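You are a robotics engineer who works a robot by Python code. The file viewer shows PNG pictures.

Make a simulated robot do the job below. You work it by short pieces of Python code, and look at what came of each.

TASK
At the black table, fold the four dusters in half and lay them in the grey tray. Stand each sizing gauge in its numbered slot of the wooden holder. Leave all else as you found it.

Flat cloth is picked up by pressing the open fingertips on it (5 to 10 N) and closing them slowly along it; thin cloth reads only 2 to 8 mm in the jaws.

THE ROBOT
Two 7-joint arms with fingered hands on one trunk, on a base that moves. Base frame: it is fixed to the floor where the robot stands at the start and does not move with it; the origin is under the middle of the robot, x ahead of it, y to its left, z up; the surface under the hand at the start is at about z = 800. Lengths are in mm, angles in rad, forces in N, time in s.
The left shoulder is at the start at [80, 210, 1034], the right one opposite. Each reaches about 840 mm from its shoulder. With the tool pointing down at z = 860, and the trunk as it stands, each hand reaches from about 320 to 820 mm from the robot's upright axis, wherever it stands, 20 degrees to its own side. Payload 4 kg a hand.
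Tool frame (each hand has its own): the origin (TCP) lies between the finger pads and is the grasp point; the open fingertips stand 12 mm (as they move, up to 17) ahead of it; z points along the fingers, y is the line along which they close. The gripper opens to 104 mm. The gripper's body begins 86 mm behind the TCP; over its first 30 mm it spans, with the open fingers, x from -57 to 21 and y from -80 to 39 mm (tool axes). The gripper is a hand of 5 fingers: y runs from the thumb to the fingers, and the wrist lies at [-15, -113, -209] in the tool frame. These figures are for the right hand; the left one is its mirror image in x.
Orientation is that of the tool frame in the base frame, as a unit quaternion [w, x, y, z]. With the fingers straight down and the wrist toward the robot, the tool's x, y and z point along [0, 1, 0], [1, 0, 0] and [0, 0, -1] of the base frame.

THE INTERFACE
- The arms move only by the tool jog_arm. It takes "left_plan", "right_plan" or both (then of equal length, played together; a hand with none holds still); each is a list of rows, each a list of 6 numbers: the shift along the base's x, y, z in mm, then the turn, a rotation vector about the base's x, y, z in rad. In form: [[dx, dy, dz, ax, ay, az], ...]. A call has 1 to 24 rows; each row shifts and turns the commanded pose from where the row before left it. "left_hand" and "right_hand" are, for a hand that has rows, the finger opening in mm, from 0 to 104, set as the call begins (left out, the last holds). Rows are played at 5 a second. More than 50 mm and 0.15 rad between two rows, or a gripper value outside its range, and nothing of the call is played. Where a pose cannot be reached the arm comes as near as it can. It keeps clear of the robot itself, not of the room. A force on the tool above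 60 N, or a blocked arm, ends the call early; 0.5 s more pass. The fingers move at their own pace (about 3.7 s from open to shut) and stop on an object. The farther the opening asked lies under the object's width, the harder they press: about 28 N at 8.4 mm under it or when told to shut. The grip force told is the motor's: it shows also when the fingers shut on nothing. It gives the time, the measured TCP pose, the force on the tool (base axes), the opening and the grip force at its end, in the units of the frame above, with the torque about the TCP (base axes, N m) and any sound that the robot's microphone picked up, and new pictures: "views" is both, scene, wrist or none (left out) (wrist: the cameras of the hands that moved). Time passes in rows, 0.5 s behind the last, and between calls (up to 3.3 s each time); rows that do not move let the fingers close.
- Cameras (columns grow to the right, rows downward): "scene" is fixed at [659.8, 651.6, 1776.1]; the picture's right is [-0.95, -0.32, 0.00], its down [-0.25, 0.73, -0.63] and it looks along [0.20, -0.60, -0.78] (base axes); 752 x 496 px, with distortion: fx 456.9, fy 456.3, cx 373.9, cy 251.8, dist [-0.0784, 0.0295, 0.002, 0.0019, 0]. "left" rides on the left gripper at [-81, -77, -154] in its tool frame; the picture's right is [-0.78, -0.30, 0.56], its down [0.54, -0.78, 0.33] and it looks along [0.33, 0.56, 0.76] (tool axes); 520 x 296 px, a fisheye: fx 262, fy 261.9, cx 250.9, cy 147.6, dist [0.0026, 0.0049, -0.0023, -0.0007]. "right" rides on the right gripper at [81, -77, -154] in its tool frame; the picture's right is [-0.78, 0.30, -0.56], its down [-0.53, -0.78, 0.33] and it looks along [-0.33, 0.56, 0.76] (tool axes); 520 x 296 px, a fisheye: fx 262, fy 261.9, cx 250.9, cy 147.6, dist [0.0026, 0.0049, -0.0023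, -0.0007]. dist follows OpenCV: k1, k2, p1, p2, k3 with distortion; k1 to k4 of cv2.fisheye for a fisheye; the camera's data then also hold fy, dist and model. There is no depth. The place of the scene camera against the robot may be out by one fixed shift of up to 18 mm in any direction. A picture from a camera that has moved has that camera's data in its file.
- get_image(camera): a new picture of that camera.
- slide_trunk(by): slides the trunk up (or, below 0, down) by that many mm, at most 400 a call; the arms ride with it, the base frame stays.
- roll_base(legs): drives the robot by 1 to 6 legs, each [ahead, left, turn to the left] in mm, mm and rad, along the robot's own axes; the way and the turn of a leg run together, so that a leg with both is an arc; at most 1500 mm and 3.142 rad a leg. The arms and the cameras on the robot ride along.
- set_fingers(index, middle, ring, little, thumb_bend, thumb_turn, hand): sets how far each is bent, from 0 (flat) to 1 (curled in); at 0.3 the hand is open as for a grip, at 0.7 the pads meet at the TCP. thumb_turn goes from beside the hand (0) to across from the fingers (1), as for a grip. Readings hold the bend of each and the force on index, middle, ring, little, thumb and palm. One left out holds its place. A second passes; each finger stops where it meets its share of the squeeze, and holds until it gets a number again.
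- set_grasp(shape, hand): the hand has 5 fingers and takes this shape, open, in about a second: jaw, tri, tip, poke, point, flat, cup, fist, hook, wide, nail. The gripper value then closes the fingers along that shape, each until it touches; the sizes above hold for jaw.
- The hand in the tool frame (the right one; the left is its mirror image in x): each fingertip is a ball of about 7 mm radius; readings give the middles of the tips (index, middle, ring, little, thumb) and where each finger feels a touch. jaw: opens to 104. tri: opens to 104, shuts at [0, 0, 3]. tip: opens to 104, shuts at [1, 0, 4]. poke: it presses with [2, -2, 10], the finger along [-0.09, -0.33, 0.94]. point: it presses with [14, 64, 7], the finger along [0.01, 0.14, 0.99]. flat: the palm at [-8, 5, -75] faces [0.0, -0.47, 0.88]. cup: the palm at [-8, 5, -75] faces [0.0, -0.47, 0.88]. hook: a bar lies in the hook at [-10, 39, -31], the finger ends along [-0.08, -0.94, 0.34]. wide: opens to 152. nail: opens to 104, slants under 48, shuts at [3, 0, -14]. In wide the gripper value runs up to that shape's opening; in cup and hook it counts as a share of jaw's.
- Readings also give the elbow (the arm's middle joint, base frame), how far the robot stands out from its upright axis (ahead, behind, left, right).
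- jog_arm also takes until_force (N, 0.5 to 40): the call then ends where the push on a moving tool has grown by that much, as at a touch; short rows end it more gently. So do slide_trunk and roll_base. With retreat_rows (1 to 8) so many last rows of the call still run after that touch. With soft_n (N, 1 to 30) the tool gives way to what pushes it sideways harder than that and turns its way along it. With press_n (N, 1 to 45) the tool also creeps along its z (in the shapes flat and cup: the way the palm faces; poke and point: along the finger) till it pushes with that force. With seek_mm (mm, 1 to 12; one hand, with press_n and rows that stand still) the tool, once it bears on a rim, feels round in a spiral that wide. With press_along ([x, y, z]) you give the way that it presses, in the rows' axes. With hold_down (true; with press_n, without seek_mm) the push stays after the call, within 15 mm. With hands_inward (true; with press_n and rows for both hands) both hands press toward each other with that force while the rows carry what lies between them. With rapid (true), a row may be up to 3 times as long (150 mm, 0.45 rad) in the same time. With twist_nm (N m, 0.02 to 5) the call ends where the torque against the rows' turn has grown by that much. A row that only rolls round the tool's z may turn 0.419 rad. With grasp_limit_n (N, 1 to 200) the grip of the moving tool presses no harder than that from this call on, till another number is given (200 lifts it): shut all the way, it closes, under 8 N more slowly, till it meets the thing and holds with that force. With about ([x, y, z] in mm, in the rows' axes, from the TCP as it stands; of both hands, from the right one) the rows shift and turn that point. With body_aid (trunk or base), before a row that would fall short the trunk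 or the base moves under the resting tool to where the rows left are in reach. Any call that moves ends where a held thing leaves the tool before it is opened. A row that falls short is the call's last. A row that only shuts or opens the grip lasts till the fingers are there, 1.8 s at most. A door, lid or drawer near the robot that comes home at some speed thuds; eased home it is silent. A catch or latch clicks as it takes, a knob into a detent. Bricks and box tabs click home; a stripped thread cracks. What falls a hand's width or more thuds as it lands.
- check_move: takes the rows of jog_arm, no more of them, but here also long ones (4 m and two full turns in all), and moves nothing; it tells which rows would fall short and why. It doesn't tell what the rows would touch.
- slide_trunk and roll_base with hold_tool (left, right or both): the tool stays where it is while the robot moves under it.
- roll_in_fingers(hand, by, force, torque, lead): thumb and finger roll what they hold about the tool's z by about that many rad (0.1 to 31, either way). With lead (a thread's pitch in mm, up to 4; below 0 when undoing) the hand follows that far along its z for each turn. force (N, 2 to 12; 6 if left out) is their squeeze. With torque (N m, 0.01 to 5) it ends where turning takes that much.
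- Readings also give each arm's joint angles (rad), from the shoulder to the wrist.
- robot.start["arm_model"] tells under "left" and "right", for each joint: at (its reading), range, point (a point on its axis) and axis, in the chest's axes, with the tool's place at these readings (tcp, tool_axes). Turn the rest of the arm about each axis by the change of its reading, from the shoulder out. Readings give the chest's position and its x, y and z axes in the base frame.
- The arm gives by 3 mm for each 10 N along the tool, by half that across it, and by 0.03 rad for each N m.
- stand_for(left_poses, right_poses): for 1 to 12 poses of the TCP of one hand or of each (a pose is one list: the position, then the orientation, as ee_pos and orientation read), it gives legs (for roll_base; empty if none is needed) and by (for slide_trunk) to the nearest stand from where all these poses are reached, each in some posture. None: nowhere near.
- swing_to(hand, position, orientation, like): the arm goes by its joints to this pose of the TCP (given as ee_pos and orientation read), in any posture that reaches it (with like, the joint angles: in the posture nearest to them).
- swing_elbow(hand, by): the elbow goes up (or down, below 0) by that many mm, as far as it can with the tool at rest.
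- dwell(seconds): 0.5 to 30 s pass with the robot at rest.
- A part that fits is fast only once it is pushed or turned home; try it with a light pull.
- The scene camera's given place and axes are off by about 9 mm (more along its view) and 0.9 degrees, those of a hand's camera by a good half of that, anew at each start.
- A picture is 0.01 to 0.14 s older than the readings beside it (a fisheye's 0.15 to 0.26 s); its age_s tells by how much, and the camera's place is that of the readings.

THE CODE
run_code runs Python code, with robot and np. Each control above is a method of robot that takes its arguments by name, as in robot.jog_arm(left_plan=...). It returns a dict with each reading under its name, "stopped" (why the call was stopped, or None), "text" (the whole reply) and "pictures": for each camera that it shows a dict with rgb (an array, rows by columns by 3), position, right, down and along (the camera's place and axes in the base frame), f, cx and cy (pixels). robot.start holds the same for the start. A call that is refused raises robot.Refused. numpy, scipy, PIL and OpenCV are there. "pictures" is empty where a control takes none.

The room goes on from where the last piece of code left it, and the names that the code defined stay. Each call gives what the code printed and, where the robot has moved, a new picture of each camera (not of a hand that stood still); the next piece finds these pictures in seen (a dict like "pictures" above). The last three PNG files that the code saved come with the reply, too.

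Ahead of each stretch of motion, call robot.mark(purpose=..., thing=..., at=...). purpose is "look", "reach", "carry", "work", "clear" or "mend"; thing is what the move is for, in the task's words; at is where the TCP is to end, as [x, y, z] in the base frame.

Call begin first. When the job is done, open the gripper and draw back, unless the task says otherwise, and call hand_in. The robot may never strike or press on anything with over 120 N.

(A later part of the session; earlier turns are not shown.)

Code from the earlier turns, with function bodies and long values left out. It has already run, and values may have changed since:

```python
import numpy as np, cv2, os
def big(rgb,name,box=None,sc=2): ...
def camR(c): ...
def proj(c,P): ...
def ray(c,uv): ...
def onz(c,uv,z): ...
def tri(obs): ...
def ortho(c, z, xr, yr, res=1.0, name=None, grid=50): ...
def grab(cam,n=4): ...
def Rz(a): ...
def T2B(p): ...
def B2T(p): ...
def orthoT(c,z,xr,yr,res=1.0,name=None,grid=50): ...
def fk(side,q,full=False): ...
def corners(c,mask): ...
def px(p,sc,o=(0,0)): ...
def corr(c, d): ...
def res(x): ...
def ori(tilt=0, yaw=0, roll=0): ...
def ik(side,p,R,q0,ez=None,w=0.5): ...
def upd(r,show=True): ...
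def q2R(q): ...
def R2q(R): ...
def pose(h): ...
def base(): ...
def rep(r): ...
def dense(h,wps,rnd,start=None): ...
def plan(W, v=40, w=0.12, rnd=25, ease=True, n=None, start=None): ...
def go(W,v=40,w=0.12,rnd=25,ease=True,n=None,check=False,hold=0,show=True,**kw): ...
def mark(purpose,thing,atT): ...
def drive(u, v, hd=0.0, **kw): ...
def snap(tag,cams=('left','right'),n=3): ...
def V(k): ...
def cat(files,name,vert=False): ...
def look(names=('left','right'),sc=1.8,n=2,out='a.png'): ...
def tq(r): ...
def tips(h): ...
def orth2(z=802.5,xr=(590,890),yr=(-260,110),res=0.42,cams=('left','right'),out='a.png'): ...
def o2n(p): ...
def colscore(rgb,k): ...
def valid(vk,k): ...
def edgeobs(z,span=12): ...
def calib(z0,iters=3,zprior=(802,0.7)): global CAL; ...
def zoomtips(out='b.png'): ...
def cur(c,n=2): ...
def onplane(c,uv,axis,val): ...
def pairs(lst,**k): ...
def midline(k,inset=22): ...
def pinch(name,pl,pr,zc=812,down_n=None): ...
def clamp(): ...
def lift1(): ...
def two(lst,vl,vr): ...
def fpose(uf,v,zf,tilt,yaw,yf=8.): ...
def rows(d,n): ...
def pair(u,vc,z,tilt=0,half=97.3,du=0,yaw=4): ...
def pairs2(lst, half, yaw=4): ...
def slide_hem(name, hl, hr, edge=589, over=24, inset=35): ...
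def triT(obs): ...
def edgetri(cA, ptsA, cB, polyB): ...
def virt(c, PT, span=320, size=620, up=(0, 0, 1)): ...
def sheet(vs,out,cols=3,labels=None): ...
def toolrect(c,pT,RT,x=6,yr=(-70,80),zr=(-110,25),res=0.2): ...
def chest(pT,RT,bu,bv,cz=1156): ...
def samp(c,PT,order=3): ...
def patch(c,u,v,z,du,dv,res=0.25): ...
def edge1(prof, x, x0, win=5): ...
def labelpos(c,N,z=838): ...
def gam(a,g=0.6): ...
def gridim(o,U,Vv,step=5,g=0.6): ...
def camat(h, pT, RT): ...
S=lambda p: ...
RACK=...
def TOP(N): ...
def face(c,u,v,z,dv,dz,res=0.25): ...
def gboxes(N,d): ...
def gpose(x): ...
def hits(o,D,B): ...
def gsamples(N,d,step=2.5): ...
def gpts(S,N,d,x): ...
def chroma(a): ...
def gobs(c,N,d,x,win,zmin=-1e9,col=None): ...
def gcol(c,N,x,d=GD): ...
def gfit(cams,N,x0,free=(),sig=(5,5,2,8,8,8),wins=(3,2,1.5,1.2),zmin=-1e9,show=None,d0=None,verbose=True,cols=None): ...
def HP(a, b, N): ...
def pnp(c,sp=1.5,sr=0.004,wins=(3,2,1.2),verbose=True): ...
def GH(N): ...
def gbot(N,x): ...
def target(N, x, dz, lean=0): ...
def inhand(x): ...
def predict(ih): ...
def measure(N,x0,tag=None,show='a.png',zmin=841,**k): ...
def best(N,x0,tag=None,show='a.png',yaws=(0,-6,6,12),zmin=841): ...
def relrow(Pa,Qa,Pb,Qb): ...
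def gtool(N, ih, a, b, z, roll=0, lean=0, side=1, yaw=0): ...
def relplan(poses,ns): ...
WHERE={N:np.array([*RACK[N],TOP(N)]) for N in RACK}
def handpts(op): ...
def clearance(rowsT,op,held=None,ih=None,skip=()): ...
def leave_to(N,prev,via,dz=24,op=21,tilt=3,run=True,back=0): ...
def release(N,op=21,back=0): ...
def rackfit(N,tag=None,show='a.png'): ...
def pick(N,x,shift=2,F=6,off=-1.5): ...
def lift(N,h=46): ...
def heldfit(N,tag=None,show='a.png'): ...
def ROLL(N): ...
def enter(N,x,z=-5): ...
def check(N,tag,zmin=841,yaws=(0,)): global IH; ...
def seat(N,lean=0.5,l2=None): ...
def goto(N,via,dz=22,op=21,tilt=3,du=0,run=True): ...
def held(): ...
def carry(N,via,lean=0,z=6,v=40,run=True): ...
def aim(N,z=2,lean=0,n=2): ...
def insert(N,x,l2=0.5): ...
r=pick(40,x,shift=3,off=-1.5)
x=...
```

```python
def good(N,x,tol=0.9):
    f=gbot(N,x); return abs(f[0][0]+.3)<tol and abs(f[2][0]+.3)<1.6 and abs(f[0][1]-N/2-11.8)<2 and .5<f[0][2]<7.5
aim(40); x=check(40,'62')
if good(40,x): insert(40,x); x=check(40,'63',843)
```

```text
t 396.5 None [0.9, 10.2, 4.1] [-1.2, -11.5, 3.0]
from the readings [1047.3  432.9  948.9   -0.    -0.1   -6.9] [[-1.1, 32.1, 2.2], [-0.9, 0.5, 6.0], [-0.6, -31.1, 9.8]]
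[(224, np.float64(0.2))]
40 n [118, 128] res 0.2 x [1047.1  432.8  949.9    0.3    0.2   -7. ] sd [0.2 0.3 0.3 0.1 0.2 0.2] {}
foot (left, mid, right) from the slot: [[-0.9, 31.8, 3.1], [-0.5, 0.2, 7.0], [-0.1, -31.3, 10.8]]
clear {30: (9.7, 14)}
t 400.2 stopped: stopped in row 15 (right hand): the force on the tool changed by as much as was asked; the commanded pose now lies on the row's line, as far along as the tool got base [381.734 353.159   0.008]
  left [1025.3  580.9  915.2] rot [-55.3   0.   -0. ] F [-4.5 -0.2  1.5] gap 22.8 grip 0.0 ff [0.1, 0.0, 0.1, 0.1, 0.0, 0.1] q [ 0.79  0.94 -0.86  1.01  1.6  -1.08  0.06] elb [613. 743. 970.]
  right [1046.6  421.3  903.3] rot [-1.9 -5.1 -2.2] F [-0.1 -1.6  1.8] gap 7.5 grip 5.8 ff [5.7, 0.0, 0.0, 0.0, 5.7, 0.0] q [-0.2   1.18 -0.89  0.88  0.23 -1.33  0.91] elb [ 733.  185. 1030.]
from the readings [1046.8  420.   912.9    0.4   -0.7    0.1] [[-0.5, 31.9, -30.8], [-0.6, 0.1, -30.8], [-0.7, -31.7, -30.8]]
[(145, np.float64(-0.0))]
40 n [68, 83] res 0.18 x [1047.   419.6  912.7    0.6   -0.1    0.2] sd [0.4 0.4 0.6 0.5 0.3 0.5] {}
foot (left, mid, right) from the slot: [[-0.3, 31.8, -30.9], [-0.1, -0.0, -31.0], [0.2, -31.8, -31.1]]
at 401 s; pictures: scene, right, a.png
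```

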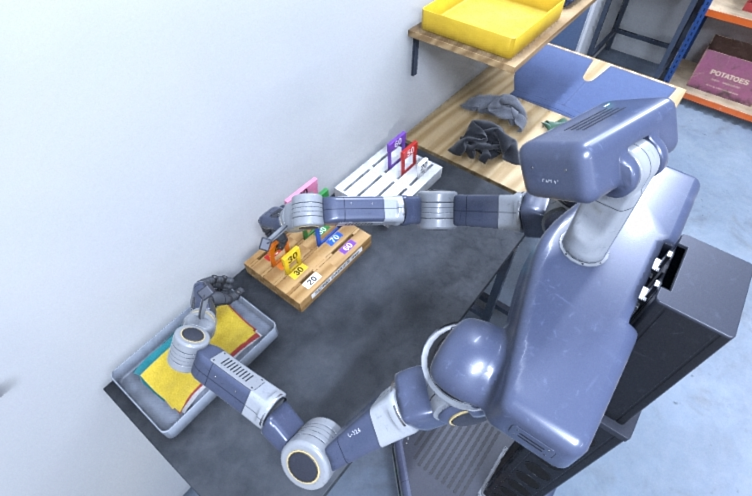

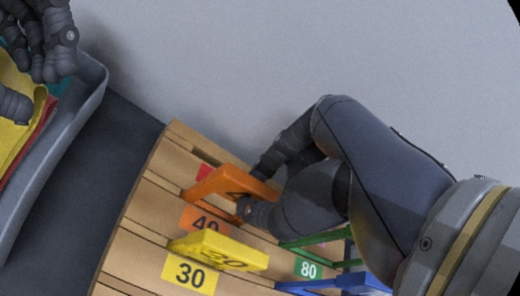

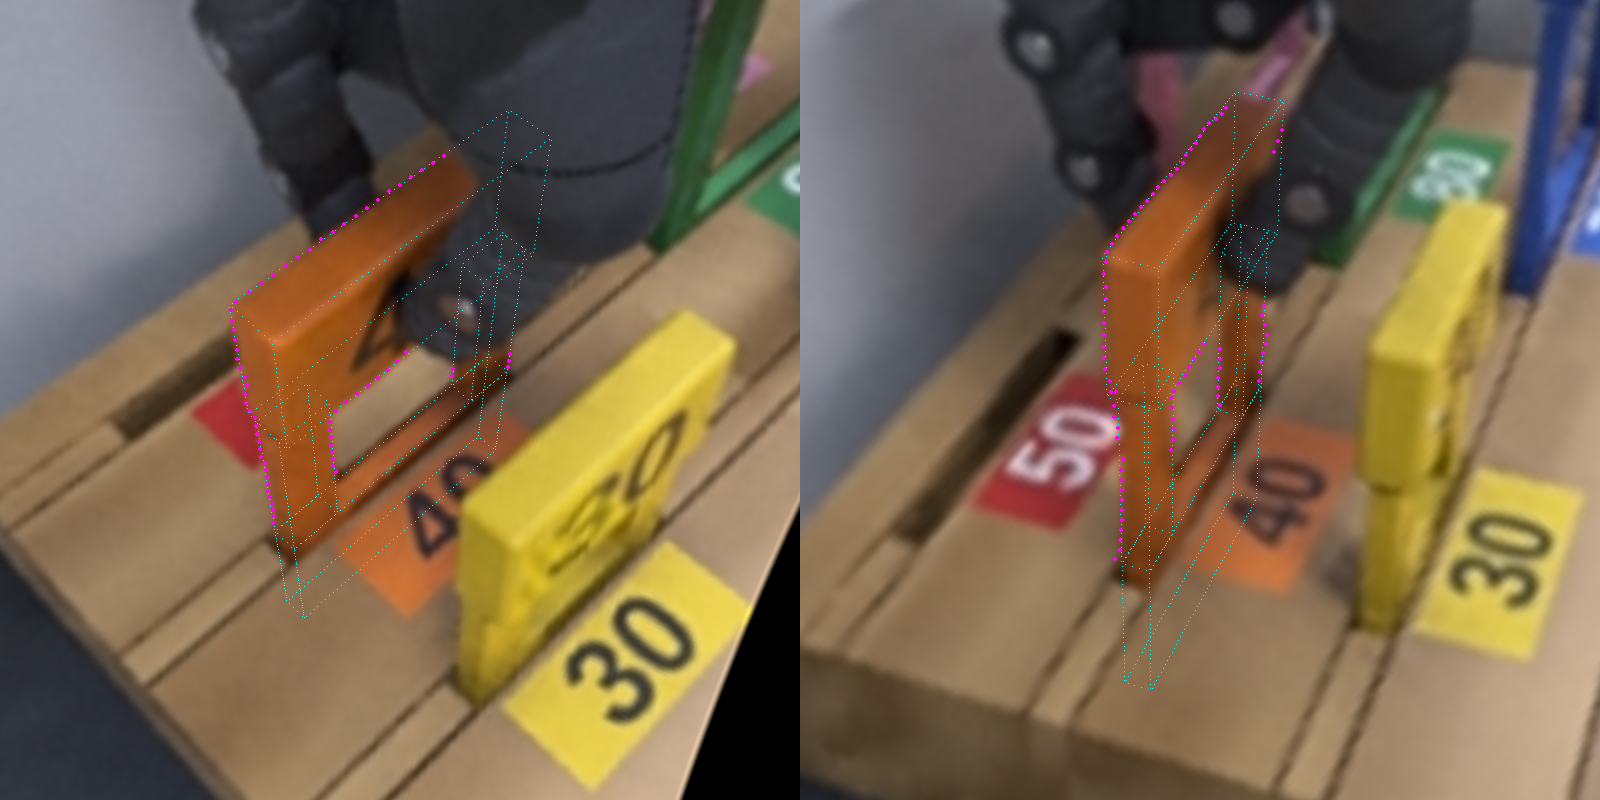

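```python
WHERE[40]=x[:3].copy()
release(40)
r=goto(60,[[1044,395,988],[1040,210,992],[1038,-40,968]],tilt=4,du=-1)
x=rackfit(60,'64'); look(out='b.png')
```

```text
t 403.2 stopped: None base [381.734 353.159   0.006]
  left [1025.3  581.   915. ] rot [-55.2  -0.1  -0. ] F [-4.4 -0.2  1.2] gap 22.8 grip 0.0 ff [0.1, 0.0, 0.0, 0.0, 0.1, 0.0] q [ 0.79  0.94 -0.86  1.01  1.6  -1.08  0.06] elb [613. 743. 970.]
  right [1047.   421.6  934.7] rot [-1.9 -5.1 -2.2] F [-0.8 -2.   0. ] gap 20.4 grip 0.1 ff [0.1, 0.0, 0.0, 0.0, 0.1, 0.0] q [-0.2   1.23 -0.87  0.89  0.25 -1.38  0.88] elb [ 739.  188. 1044.]
16 rows; clear {40: (17.2, 0), 60: (14.4, 14)}
t 406.8 stopped: None base [381.734 353.159   0.006]
  left [1025.2  579.8  915.3] rot [-55.1   0.    0.1] F [-4.2 -0.1  1.5] gap 22.8 grip 0.0 ff [0.0, 0.0, 0.0, 0.0, 0.1, 0.0] q [ 0.79  0.94 -0.86  1.01  1.6  -1.08  0.06] elb [613. 743. 970.]
  right [1037.7  -79.   955.1] rot [ 0.3 -4.3 -0.7] F [ 0.1 -2.1  1.4] gap 20.4 grip 0.0 ff [0.0, 0.1, 0.0, 0.0, 0.0, 0.0] q [ 0.78  1.12 -0.57  1.04  0.72 -1.31 -0.19] elb [ 646.  -46. 1012.]
60 n [126] res 0.1 x [1039.6  -77.9  933.    -3.4   -0.3    0.1] sd [0.6 0.3 1.1 0.6 0.3 0.3] {}
at 407 s; pictures: scene, right, a.png, b.png
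```

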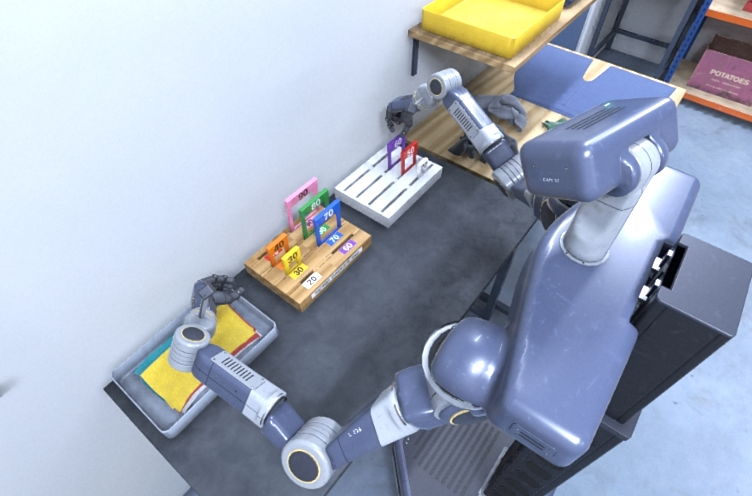

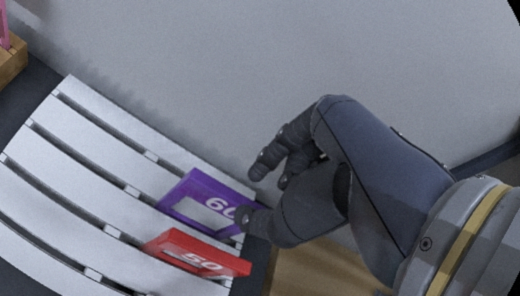

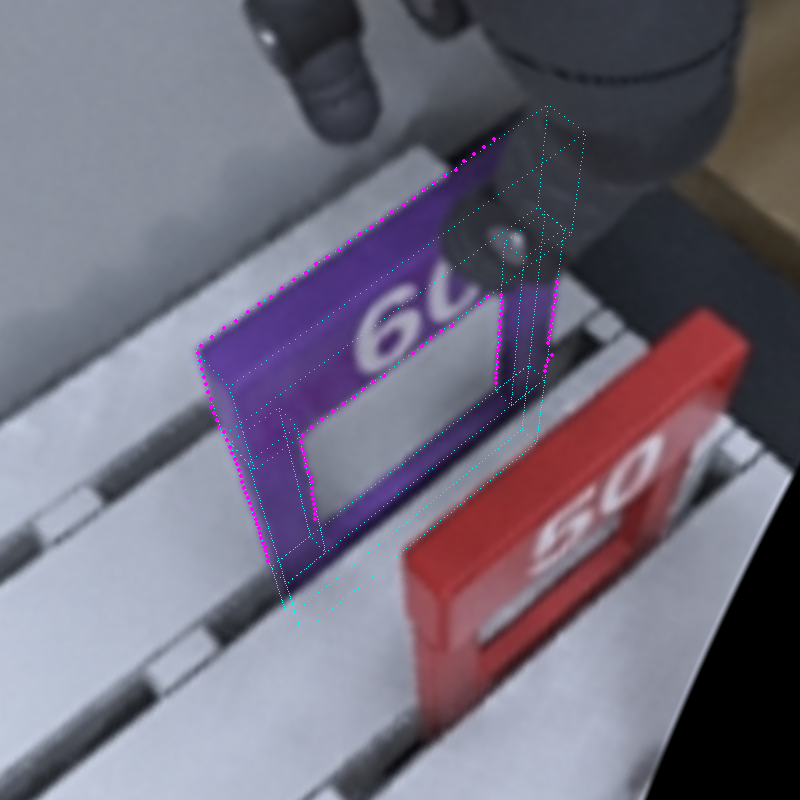

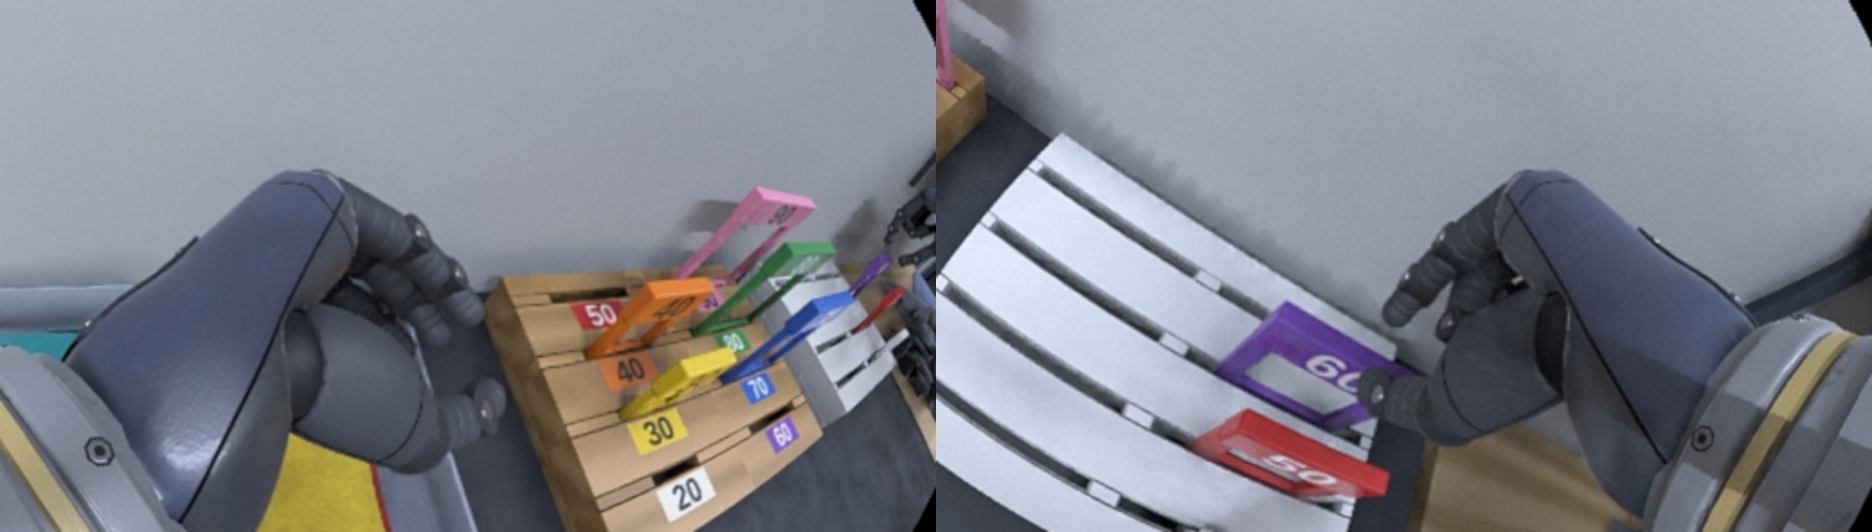

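```python
r=pick(60,x,shift=3,off=-1.5)
if r and held():
    lift(60); x=heldfit(60,'65',show='b.png'); IH=inhand(x+[0,0,-.5,0,-1.2,1.2]); print(np.round(IH[0],1))
    if abs(x[4])<6 and abs(x[3])<6 and carry(60,[[1032,30,980],[957,150,980],[953,240,977]],v=42): x=check(60,'66',yaws=(0,-3,3))
```

```text
clear {50: (11.1, 5)}
t 410.6 stopped: None base [381.734 353.159   0.008]
  left [1025.2  579.8  915.3] rot [-55.1   0.    0.1] F [-4.2  0.1  1.5] gap 22.8 grip 0.0 ff [0.0, 0.0, 0.0, 0.1, 0.0, 0.1] q [ 0.79  0.94 -0.86  1.01  1.6  -1.08  0.06] elb [613. 743. 970.]
  right [1034.8  -76.3  923.5] rot [ 0.3 -4.2 -0.7] F [ 1.4 -1.3 -0.7] gap 9.0 grip 6.3 ff [5.7, 0.0, 0.0, 0.1, 5.7, 0.0] q [ 0.78  1.05 -0.58  1.05  0.7  -1.26 -0.21] elb [637. -40. 994.]
[0.5, 8.9, 3.9] [0.0, -12.3, 3.2]
t 412.2 stopped: None base [381.734 353.159   0.006]
  left [1025.2  579.8  915.3] rot [-55.1   0.    0.1] F [-4.2  0.2  1.5] gap 22.8 grip 0.0 ff [0.0, 0.0, 0.0, 0.0, 0.0, 0.0] q [ 0.79  0.94 -0.86  1.    1.6  -1.08  0.05] elb [613. 743. 970.]
  right [1034.5  -76.   969.7] rot [ 0.4 -4.2 -0.7] F [-0.8 -1.  -0.6] gap 9.3 grip 5.8 ff [5.6, 0.0, 0.1, 0.0, 5.6, 0.0] q [ 0.78  1.14 -0.58  1.06  0.73 -1.34 -0.17] elb [ 647.  -49. 1019.]
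[0.5, 8.9, 3.9] [0.5, -13.1, 2.5]
60 n [170] res 0.17 x [1033.8  -77.5  980.1   -0.3    0.1    0.9] sd [0.7 0.4 1.1 0.2 0.2 0.2] {}
[-1.5  0.1 -9.9]
14 rows to [953. 292. 963.] ; clear {'rack': (9.9, 0), 'holder': (2.0, 13)}
t 415.6 stopped: None base [381.734 353.159   0.008]
  left [1025.2  580.7  915.1] rot [-55.1   0.    0.1] F [-4.2  0.4  0.8] gap 22.8 grip 0.1 ff [0.1, 0.0, 0.1, 0.1, 0.0, 0.1] q [ 0.79  0.94 -0.86  1.01  1.6  -1.08  0.06] elb [613. 743. 970.]
  right [953.5 291.7 963.1] rot [-7.4 -4.5 -0.2] F [ 1.4 -1.2 -0.4] gap 9.3 grip 5.4 ff [5.6, 0.0, 0.0, 0.0, 5.5, 0.1] q [ 0.2   1.03 -0.92  1.6   0.25 -1.76  0.73] elb [708.  82. 993.]
from the readings [952.8 291.5 973.1   0.1  -0.8  -5.7] [[0.3, 40.3, 5.8], [0.1, -1.3, 10.0], [-0.1, -42.9, 14.1]]
[(328, np.float64(-0.1)), (329, np.float64(-0.1)), (325, np.float64(-0.1))]
60 n [157, 231] res 0.23 x [952.7 290.4 972.5  -0.3  -0.1  -5.4] sd [0.2 0.2 0.2 0.1 0.1 0.2] {}
foot (left, mid, right) from the slot: [[-1.0, 39.7, 5.4], [-0.7, -1.9, 9.4], [-0.4, -43.5, 13.3]]
at 416 s; pictures: scene, right, b.png, a.png
```

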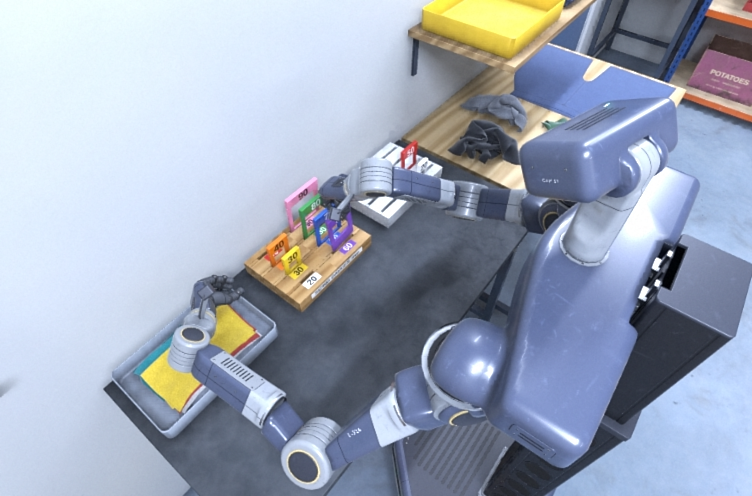

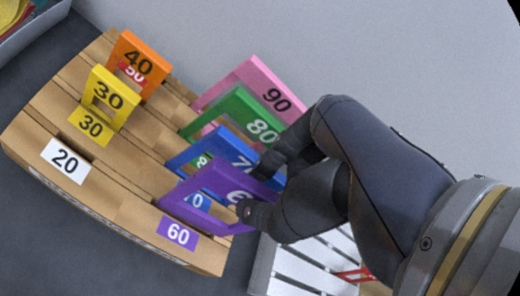

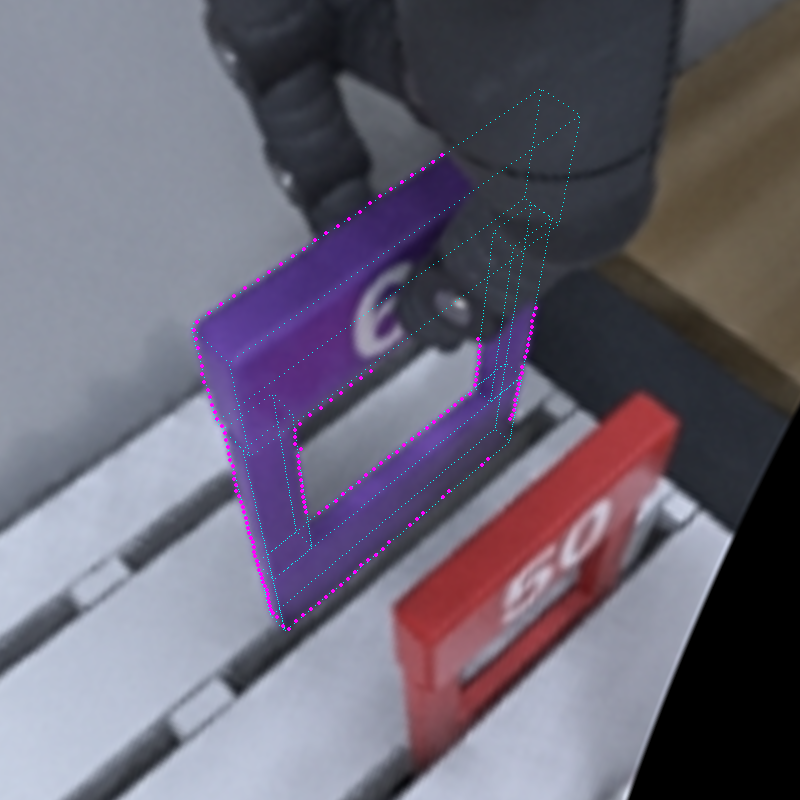

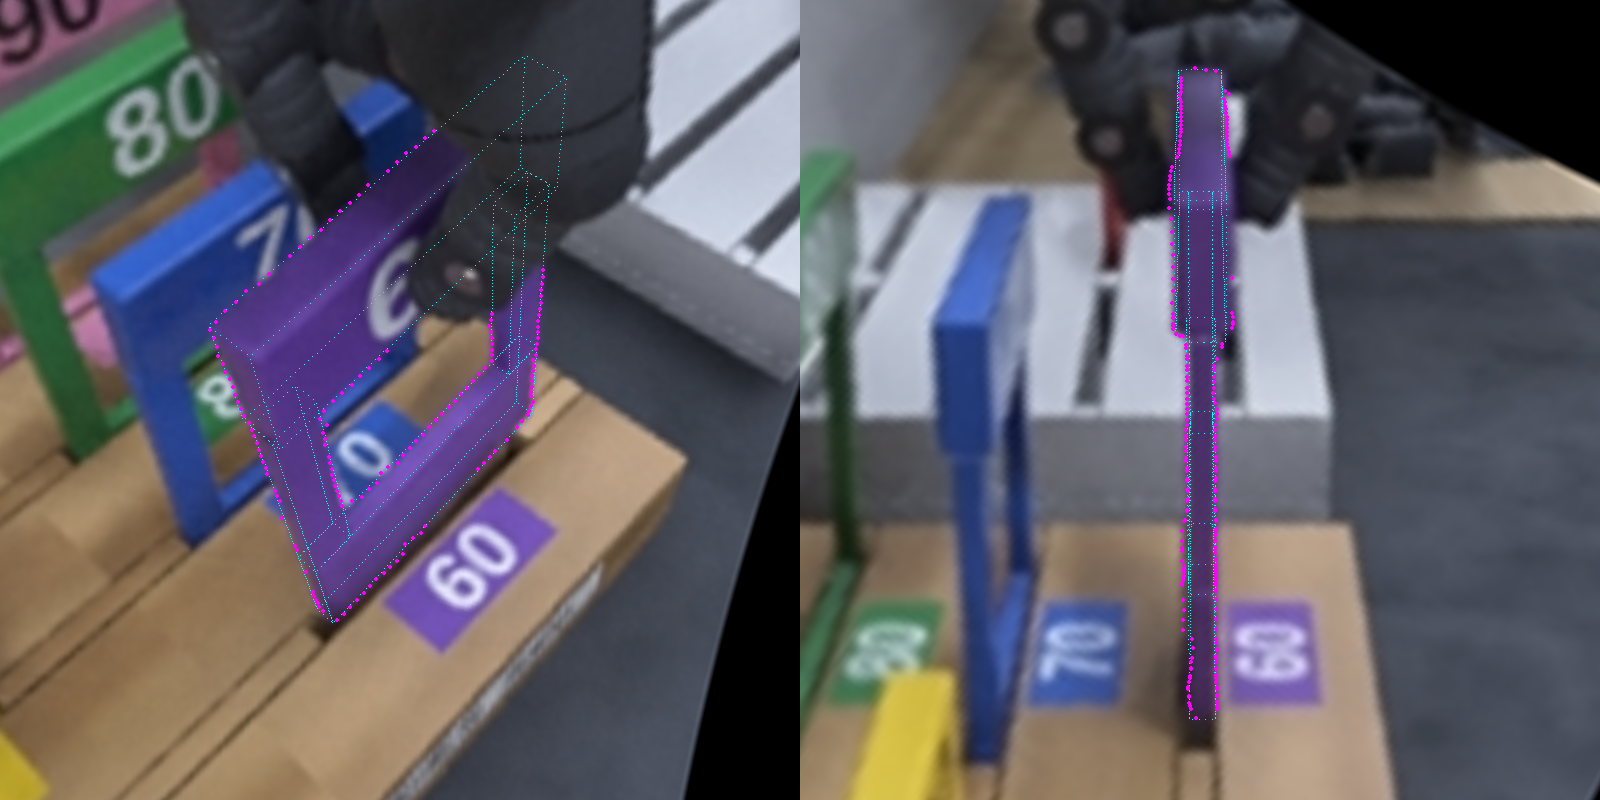

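```python
insert(60,x,l2=0.8); x=check(60,'67',843)
```

```text
clear {70: (12.5, 14)}
t 419.3 stopped: stopped in row 15 (right hand): the force on the tool changed by as much as was asked; the commanded pose now lies on the row's line, as far along as the tool got base [381.734 353.159   0.006]
  left [1025.1  580.7  915.2] rot [-55.1   0.    0.1] F [-3.5  0.3  1.1] gap 22.8 grip 0.0 ff [0.0, 0.0, 0.0, 0.0, 0.0, 0.0] q [ 0.79  0.94 -0.86  1.    1.6  -1.08  0.05] elb [614. 744. 970.]
  right [951.4 283.  923. ] rot [-1.8 -5.4 -0.8] F [ 0.2 -1.   2. ] gap 9.6 grip 5.9 ff [6.0, 0.0, 0.0, 0.0, 5.9, 0.0] q [ 0.29  0.88 -0.93  1.66  0.21 -1.62  0.74] elb [674.  69. 956.]
from the readings [950.4 280.8 932.1   0.6  -0.5  -0. ] [[-1.2, 42.0, -31.6], [-1.1, 0.2, -31.6], [-1.1, -41.6, -31.6]]
[(184, np.float64(-0.7))]
60 n [86, 180] res 0.24 x [951.1 279.8 932.3   0.7  -0.3   0.3] sd [0.2 0.3 0.3 0.2 0.2 0.3] {}
foot (left, mid, right) from the slot: [[-0.4, 41.6, -31.2], [-0.2, -0.2, -31.3], [-0.1, -42.0, -31.5]]
at 420 s; pictures: scene, right, a.png
```

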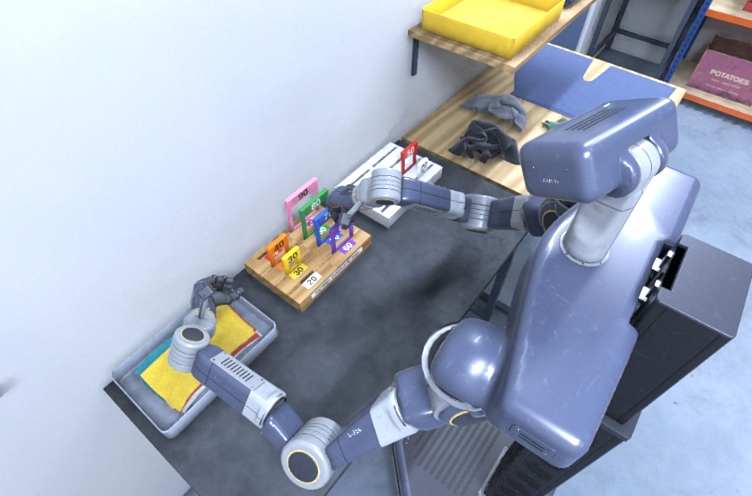

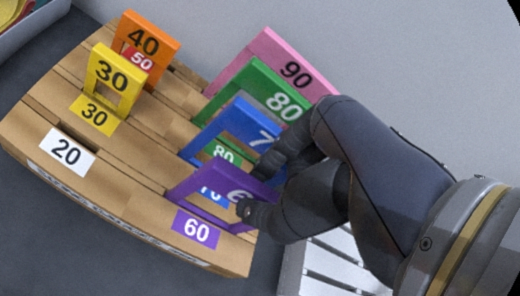

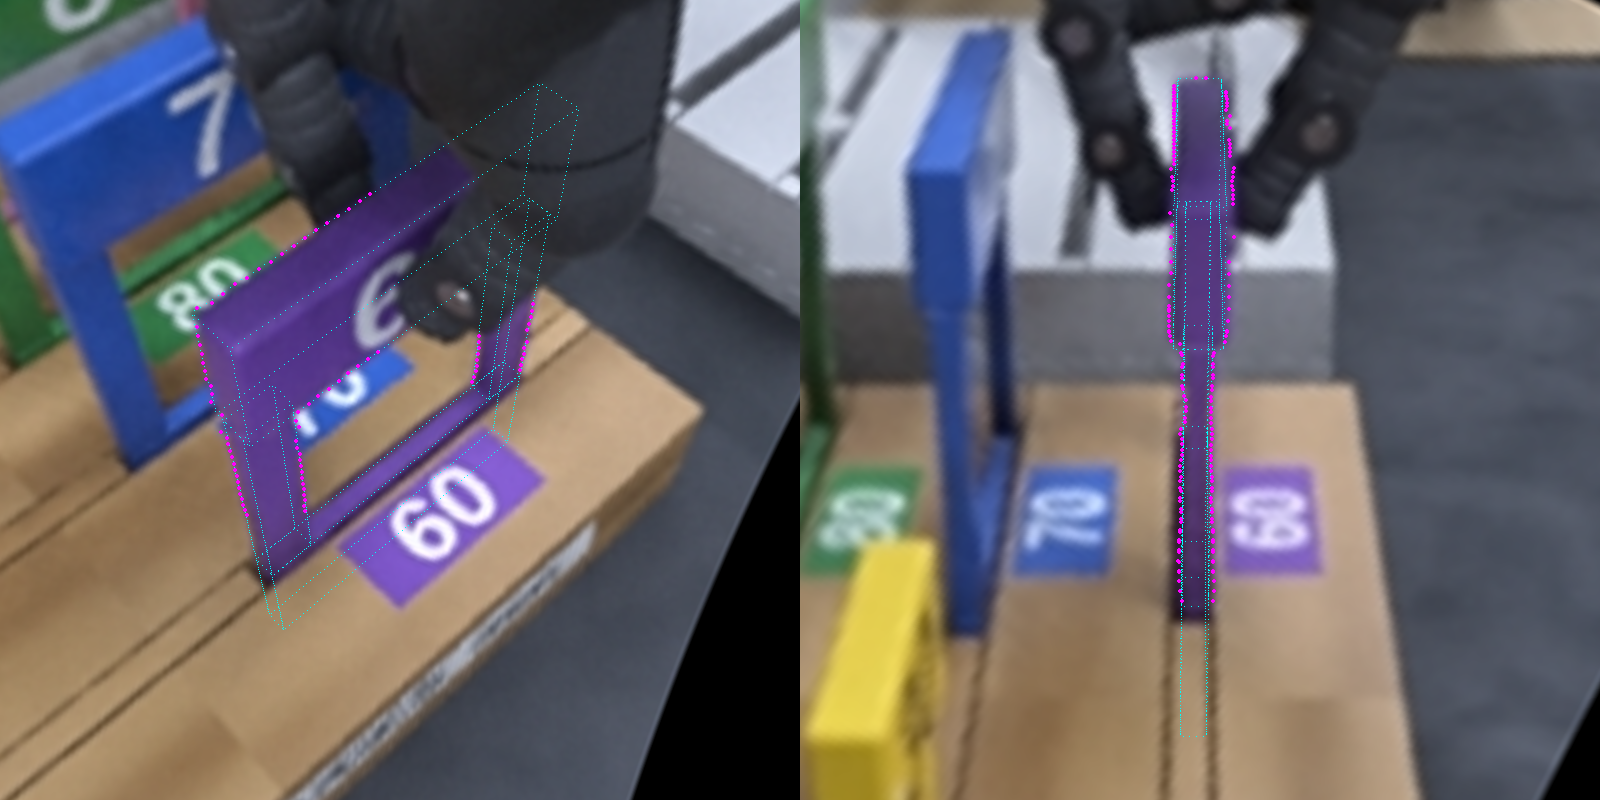

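```python
WHERE[60]=x[:3].copy(); RACK[50]=(992,-77.5); RACK[20]=(944,-77.2)
release(60)
r=goto(50,[[953,200,962],[988,-30,955]],tilt=9,du=-1.5)
x=rackfit(50,'68'); look(out='b.png')
```

```text
t 421.8 stopped: None base [381.734 353.159   0.008]
  left [1025.1  580.6  915.2] rot [-55.1   0.    0.1] F [-3.5  0.1  1. ] gap 22.8 grip 0.0 ff [0.0, 0.1, 0.0, 0.0, 0.0, 0.0] q [ 0.79  0.94 -0.86  1.    1.6  -1.08  0.05] elb [613. 743. 970.]
  right [951.6 282.1 954.7] rot [-1.9 -5.4 -0.8] F [ 0.9 -1.9  1.2] gap 21.9 grip 0.1 ff [0.1, 0.0, 0.0, 0.0, 0.1, 0.0] q [ 0.26  0.95 -0.88  1.66  0.25 -1.69  0.72] elb [689.  71. 972.]
12 rows; clear {70: (22.0, 0), 60: (14.8, 0), 50: (13.9, 10)}
t 425.1 stopped: None base [381.734 353.159   0.006]
  left [1025.2  579.8  915.4] rot [-55.1   0.    0.1] F [-3.4  0.8  0.8] gap 22.8 grip 0.1 ff [0.0, 0.0, 0.0, 0.1, 0.1, 0.1] q [ 0.79  0.94 -0.86  1.    1.6  -1.08  0.05] elb [613. 742. 970.]
  right [990.5 -76.4 944.3] rot [-0.  -9.2 -0.9] F [ 0.2 -2.5  0.9] gap 21.9 grip 0.3 ff [0.0, 0.1, 0.1, 0.0, 0.0, 0.0] q [ 0.94  0.94 -0.63  1.34  0.73 -1.3  -0.17] elb [594. -50. 969.]
50 n [88] res 0.11 x [991.8 -77.3 923.4  -2.4  -0.7  -0.1] sd [1.  0.5 1.5 0.9 0.4 0.4] {}
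at 425 s; pictures: scene, right, a.png, b.png
```

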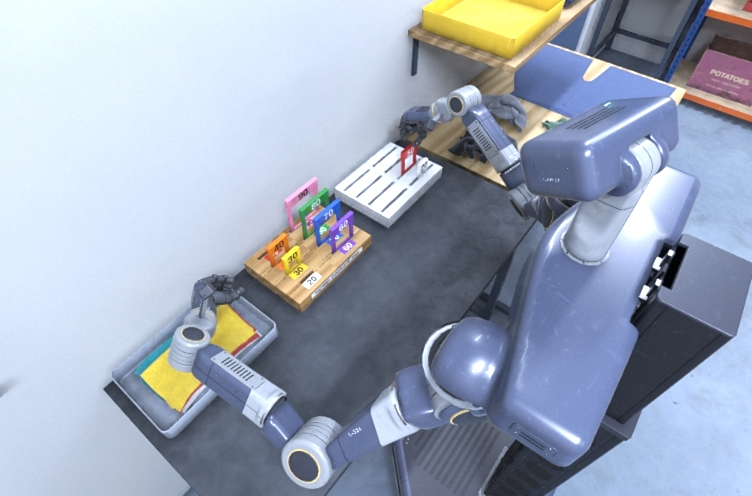

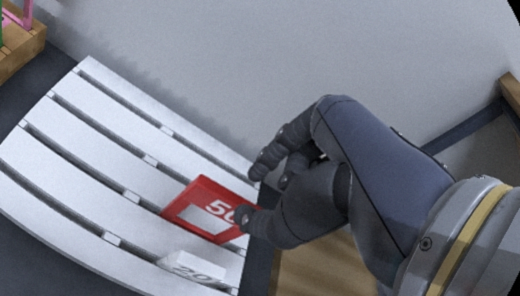

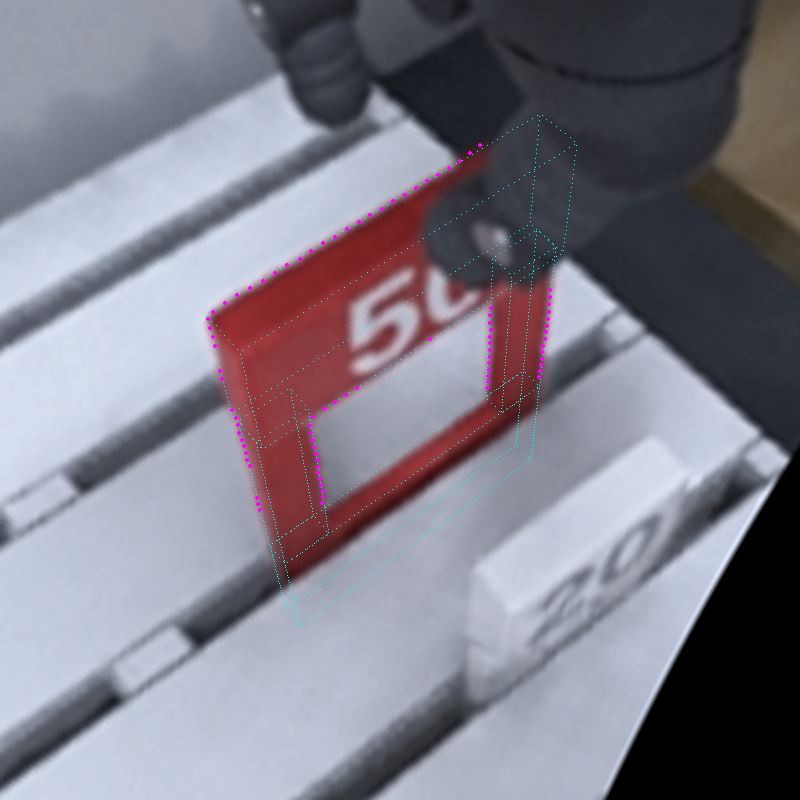

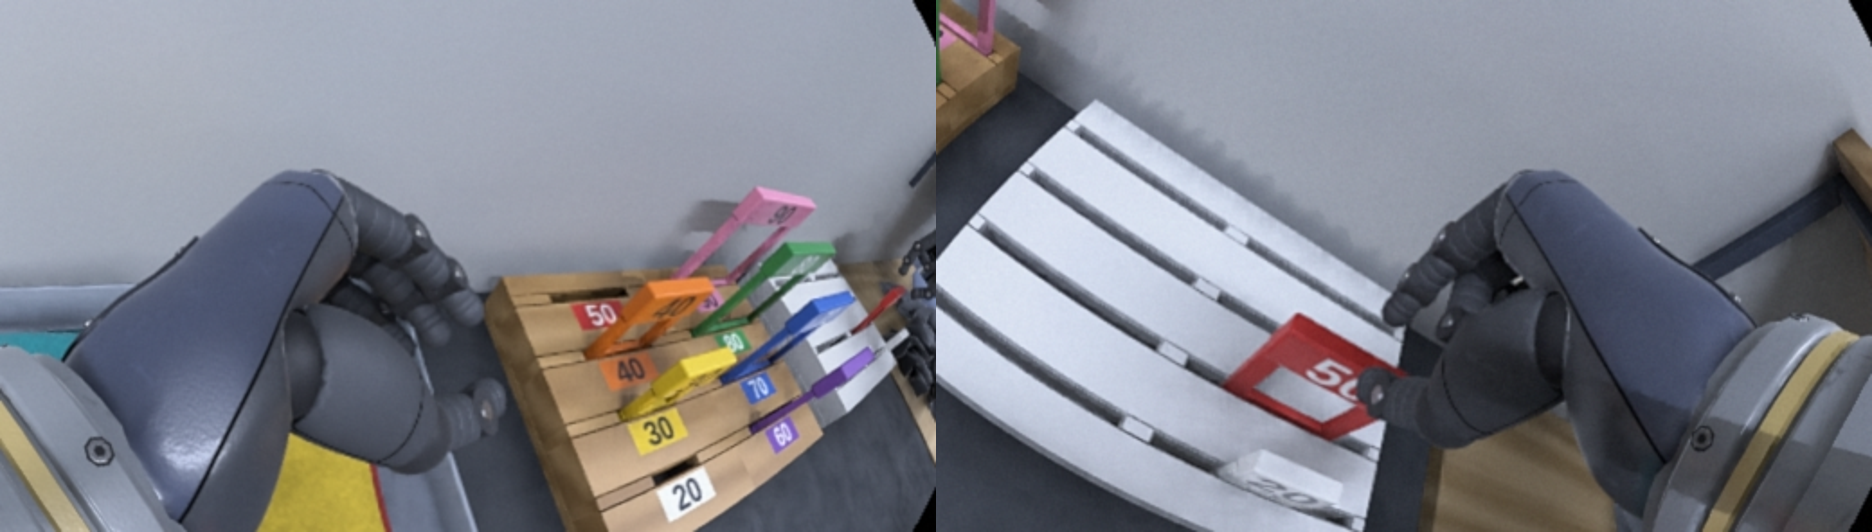

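```python
r=pick(50,x,shift=3,off=-1.5)
if r and held():
    lift(50); x=heldfit(50,'69'); IH=inhand(x+[0,0,-.5,0,-1.,1.2]); print(np.round(IH[0],1))
    via=[[1015,130,1072],[1055,290,1092],[1086,408,1080],[1090,432,1000]]
    carry(50,via,lean=1.2,v=44,run=False)
    P,Q=gtool(50,IH,-.3,36.5,6,ROLL(50),1.2); P2,Q2=gtool(50,IH,-.3,36.8,-34,0,1.2)
    go({'right':[(p,Q) for p in via]+[(P,Q),(P2,Q2)]},v=48,check=True)
```

```text
clear {20: (22.8, 5)}
t 428.1 stopped: None base [381.734 353.159   0.006]
  left [1025.2  579.8  915.4] rot [-55.1   0.    0.1] F [-3.4  0.7  1.3] gap 22.8 grip 0.1 ff [0.0, 0.0, 0.1, 0.0, 0.0, 0.0] q [ 0.79  0.94 -0.86  1.    1.6  -1.08  0.05] elb [613. 742. 970.]
  right [987.7 -77.3 913.8] rot [-0.  -9.2 -0.9] F [-0.4 -1.2  0.4] gap 8.4 grip 6.1 ff [5.9, 0.0, 0.0, 0.0, 5.9, 0.0] q [ 0.95  0.87 -0.64  1.34  0.71 -1.24 -0.2 ] elb [583. -40. 953.]
[1.7, 10.3, 4.0] [0.2, -13.2, 3.2]
t 429.8 stopped: None base [381.734 353.159   0.008]
  left [1025.3  579.7  915.3] rot [-55.1   0.    0.1] F [-3.3  0.9  0.9] gap 22.8 grip 0.1 ff [0.1, 0.1, 0.0, 0.0, 0.1, 0.0] q [ 0.79  0.94 -0.86  1.    1.6  -1.08  0.05] elb [613. 742. 970.]
  right [987.5 -77.1 961. ] rot [ 0.1 -9.3 -0.9] F [ 0.4 -1.3 -0.9] gap 7.5 grip 6.2 ff [5.5, 0.1, 0.0, 0.0, 5.4, 0.1] q [ 0.93  0.97 -0.61  1.36  0.73 -1.34 -0.16] elb [598. -52. 974.]
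[1.7, 10.3, 4.0] [0.2, -13.2, 3.2]
50 n [163] res 0.19 x [987.1 -77.9 969.6   3.    0.6   0.6] sd [0.7 0.4 0.9 0.2 0.2 0.2] {}
[-0.8  0.9 -8.1]
19 rows to [1093.  431.  955.] ; clear {'rack': (11.3, 0), 80: (18.8, 7), 90: (10.5, 12), 'wall': (6.8, 18), 'holder': (2.0, 18)}
17 rows: every row is in reach
at 430 s; pictures: scene, right, a.png
```

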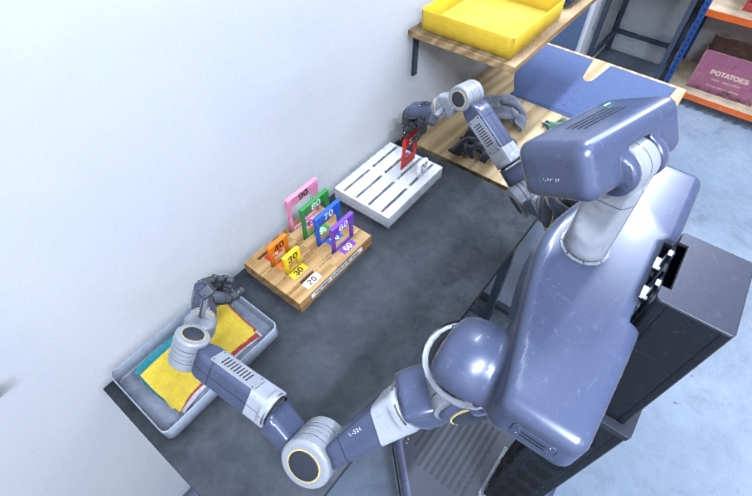

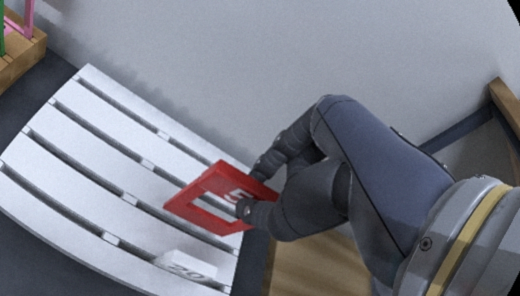

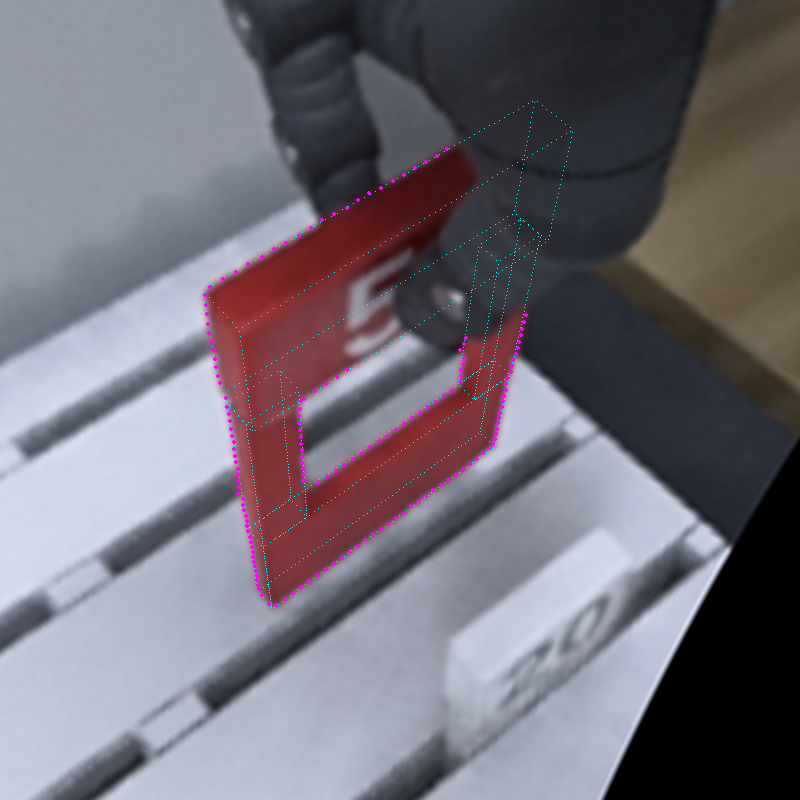

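```python
via=[[1015,130,1075],[1055,290,1096],[1084,415,1088],[1089,433,1000]]
if carry(50,via,lean=2,v=44): x=check(50,'70',yaws=(0,-3,3))
```

```text
20 rows to [1091.  431.  955.] ; clear {'rack': (11.3, 0), 80: (21.8, 7), 90: (20.7, 12), 'wall': (9.0, 17), 'holder': (2.0, 19)}
t 434.7 stopped: None base [381.734 353.159   0.008]
  left [1025.3  580.8  915.1] rot [-55.1   0.    0.1] F [-3.1  0.8  1.1] gap 22.8 grip 0.1 ff [0.0, 0.0, 0.0, 0.0, 0.1, 0.0] q [ 0.79  0.94 -0.86  1.01  1.6  -1.08  0.06] elb [613. 743. 969.]
  right [1091.3  429.8  954.6] rot [-7.2 -8.1 -0.4] F [ 0.7 -0.6 -0.2] gap 7.5 grip 5.8 ff [5.8, 0.0, 0.0, 0.0, 5.8, 0.1] q [-0.32  1.38 -0.92  0.56  0.28 -1.24  0.8 ] elb [ 746.  223. 1088.]
from the readings [1091.   430.   962.8    1.8   -0.4   -5.5] [[-0.6, 35.9, 6.1], [-0.6, -0.7, 9.7], [-0.5, -37.4, 13.2]]
[(207, np.float64(-1.2)), (207, np.float64(-1.2)), (205, np.float64(-1.2))]
50 n [71, 162] res 0.24 x [1094.2  425.9  961.2    1.8   -1.2   -4.4] sd [0.4 0.6 0.4 0.2 0.2 0.3] {}
foot (left, mid, right) from the slot: [[2.9, 34.1, 5.0], [2.5, -2.6, 7.9], [2.0, -39.3, 10.7]]
at 435 s; pictures: scene, right, a.png
```

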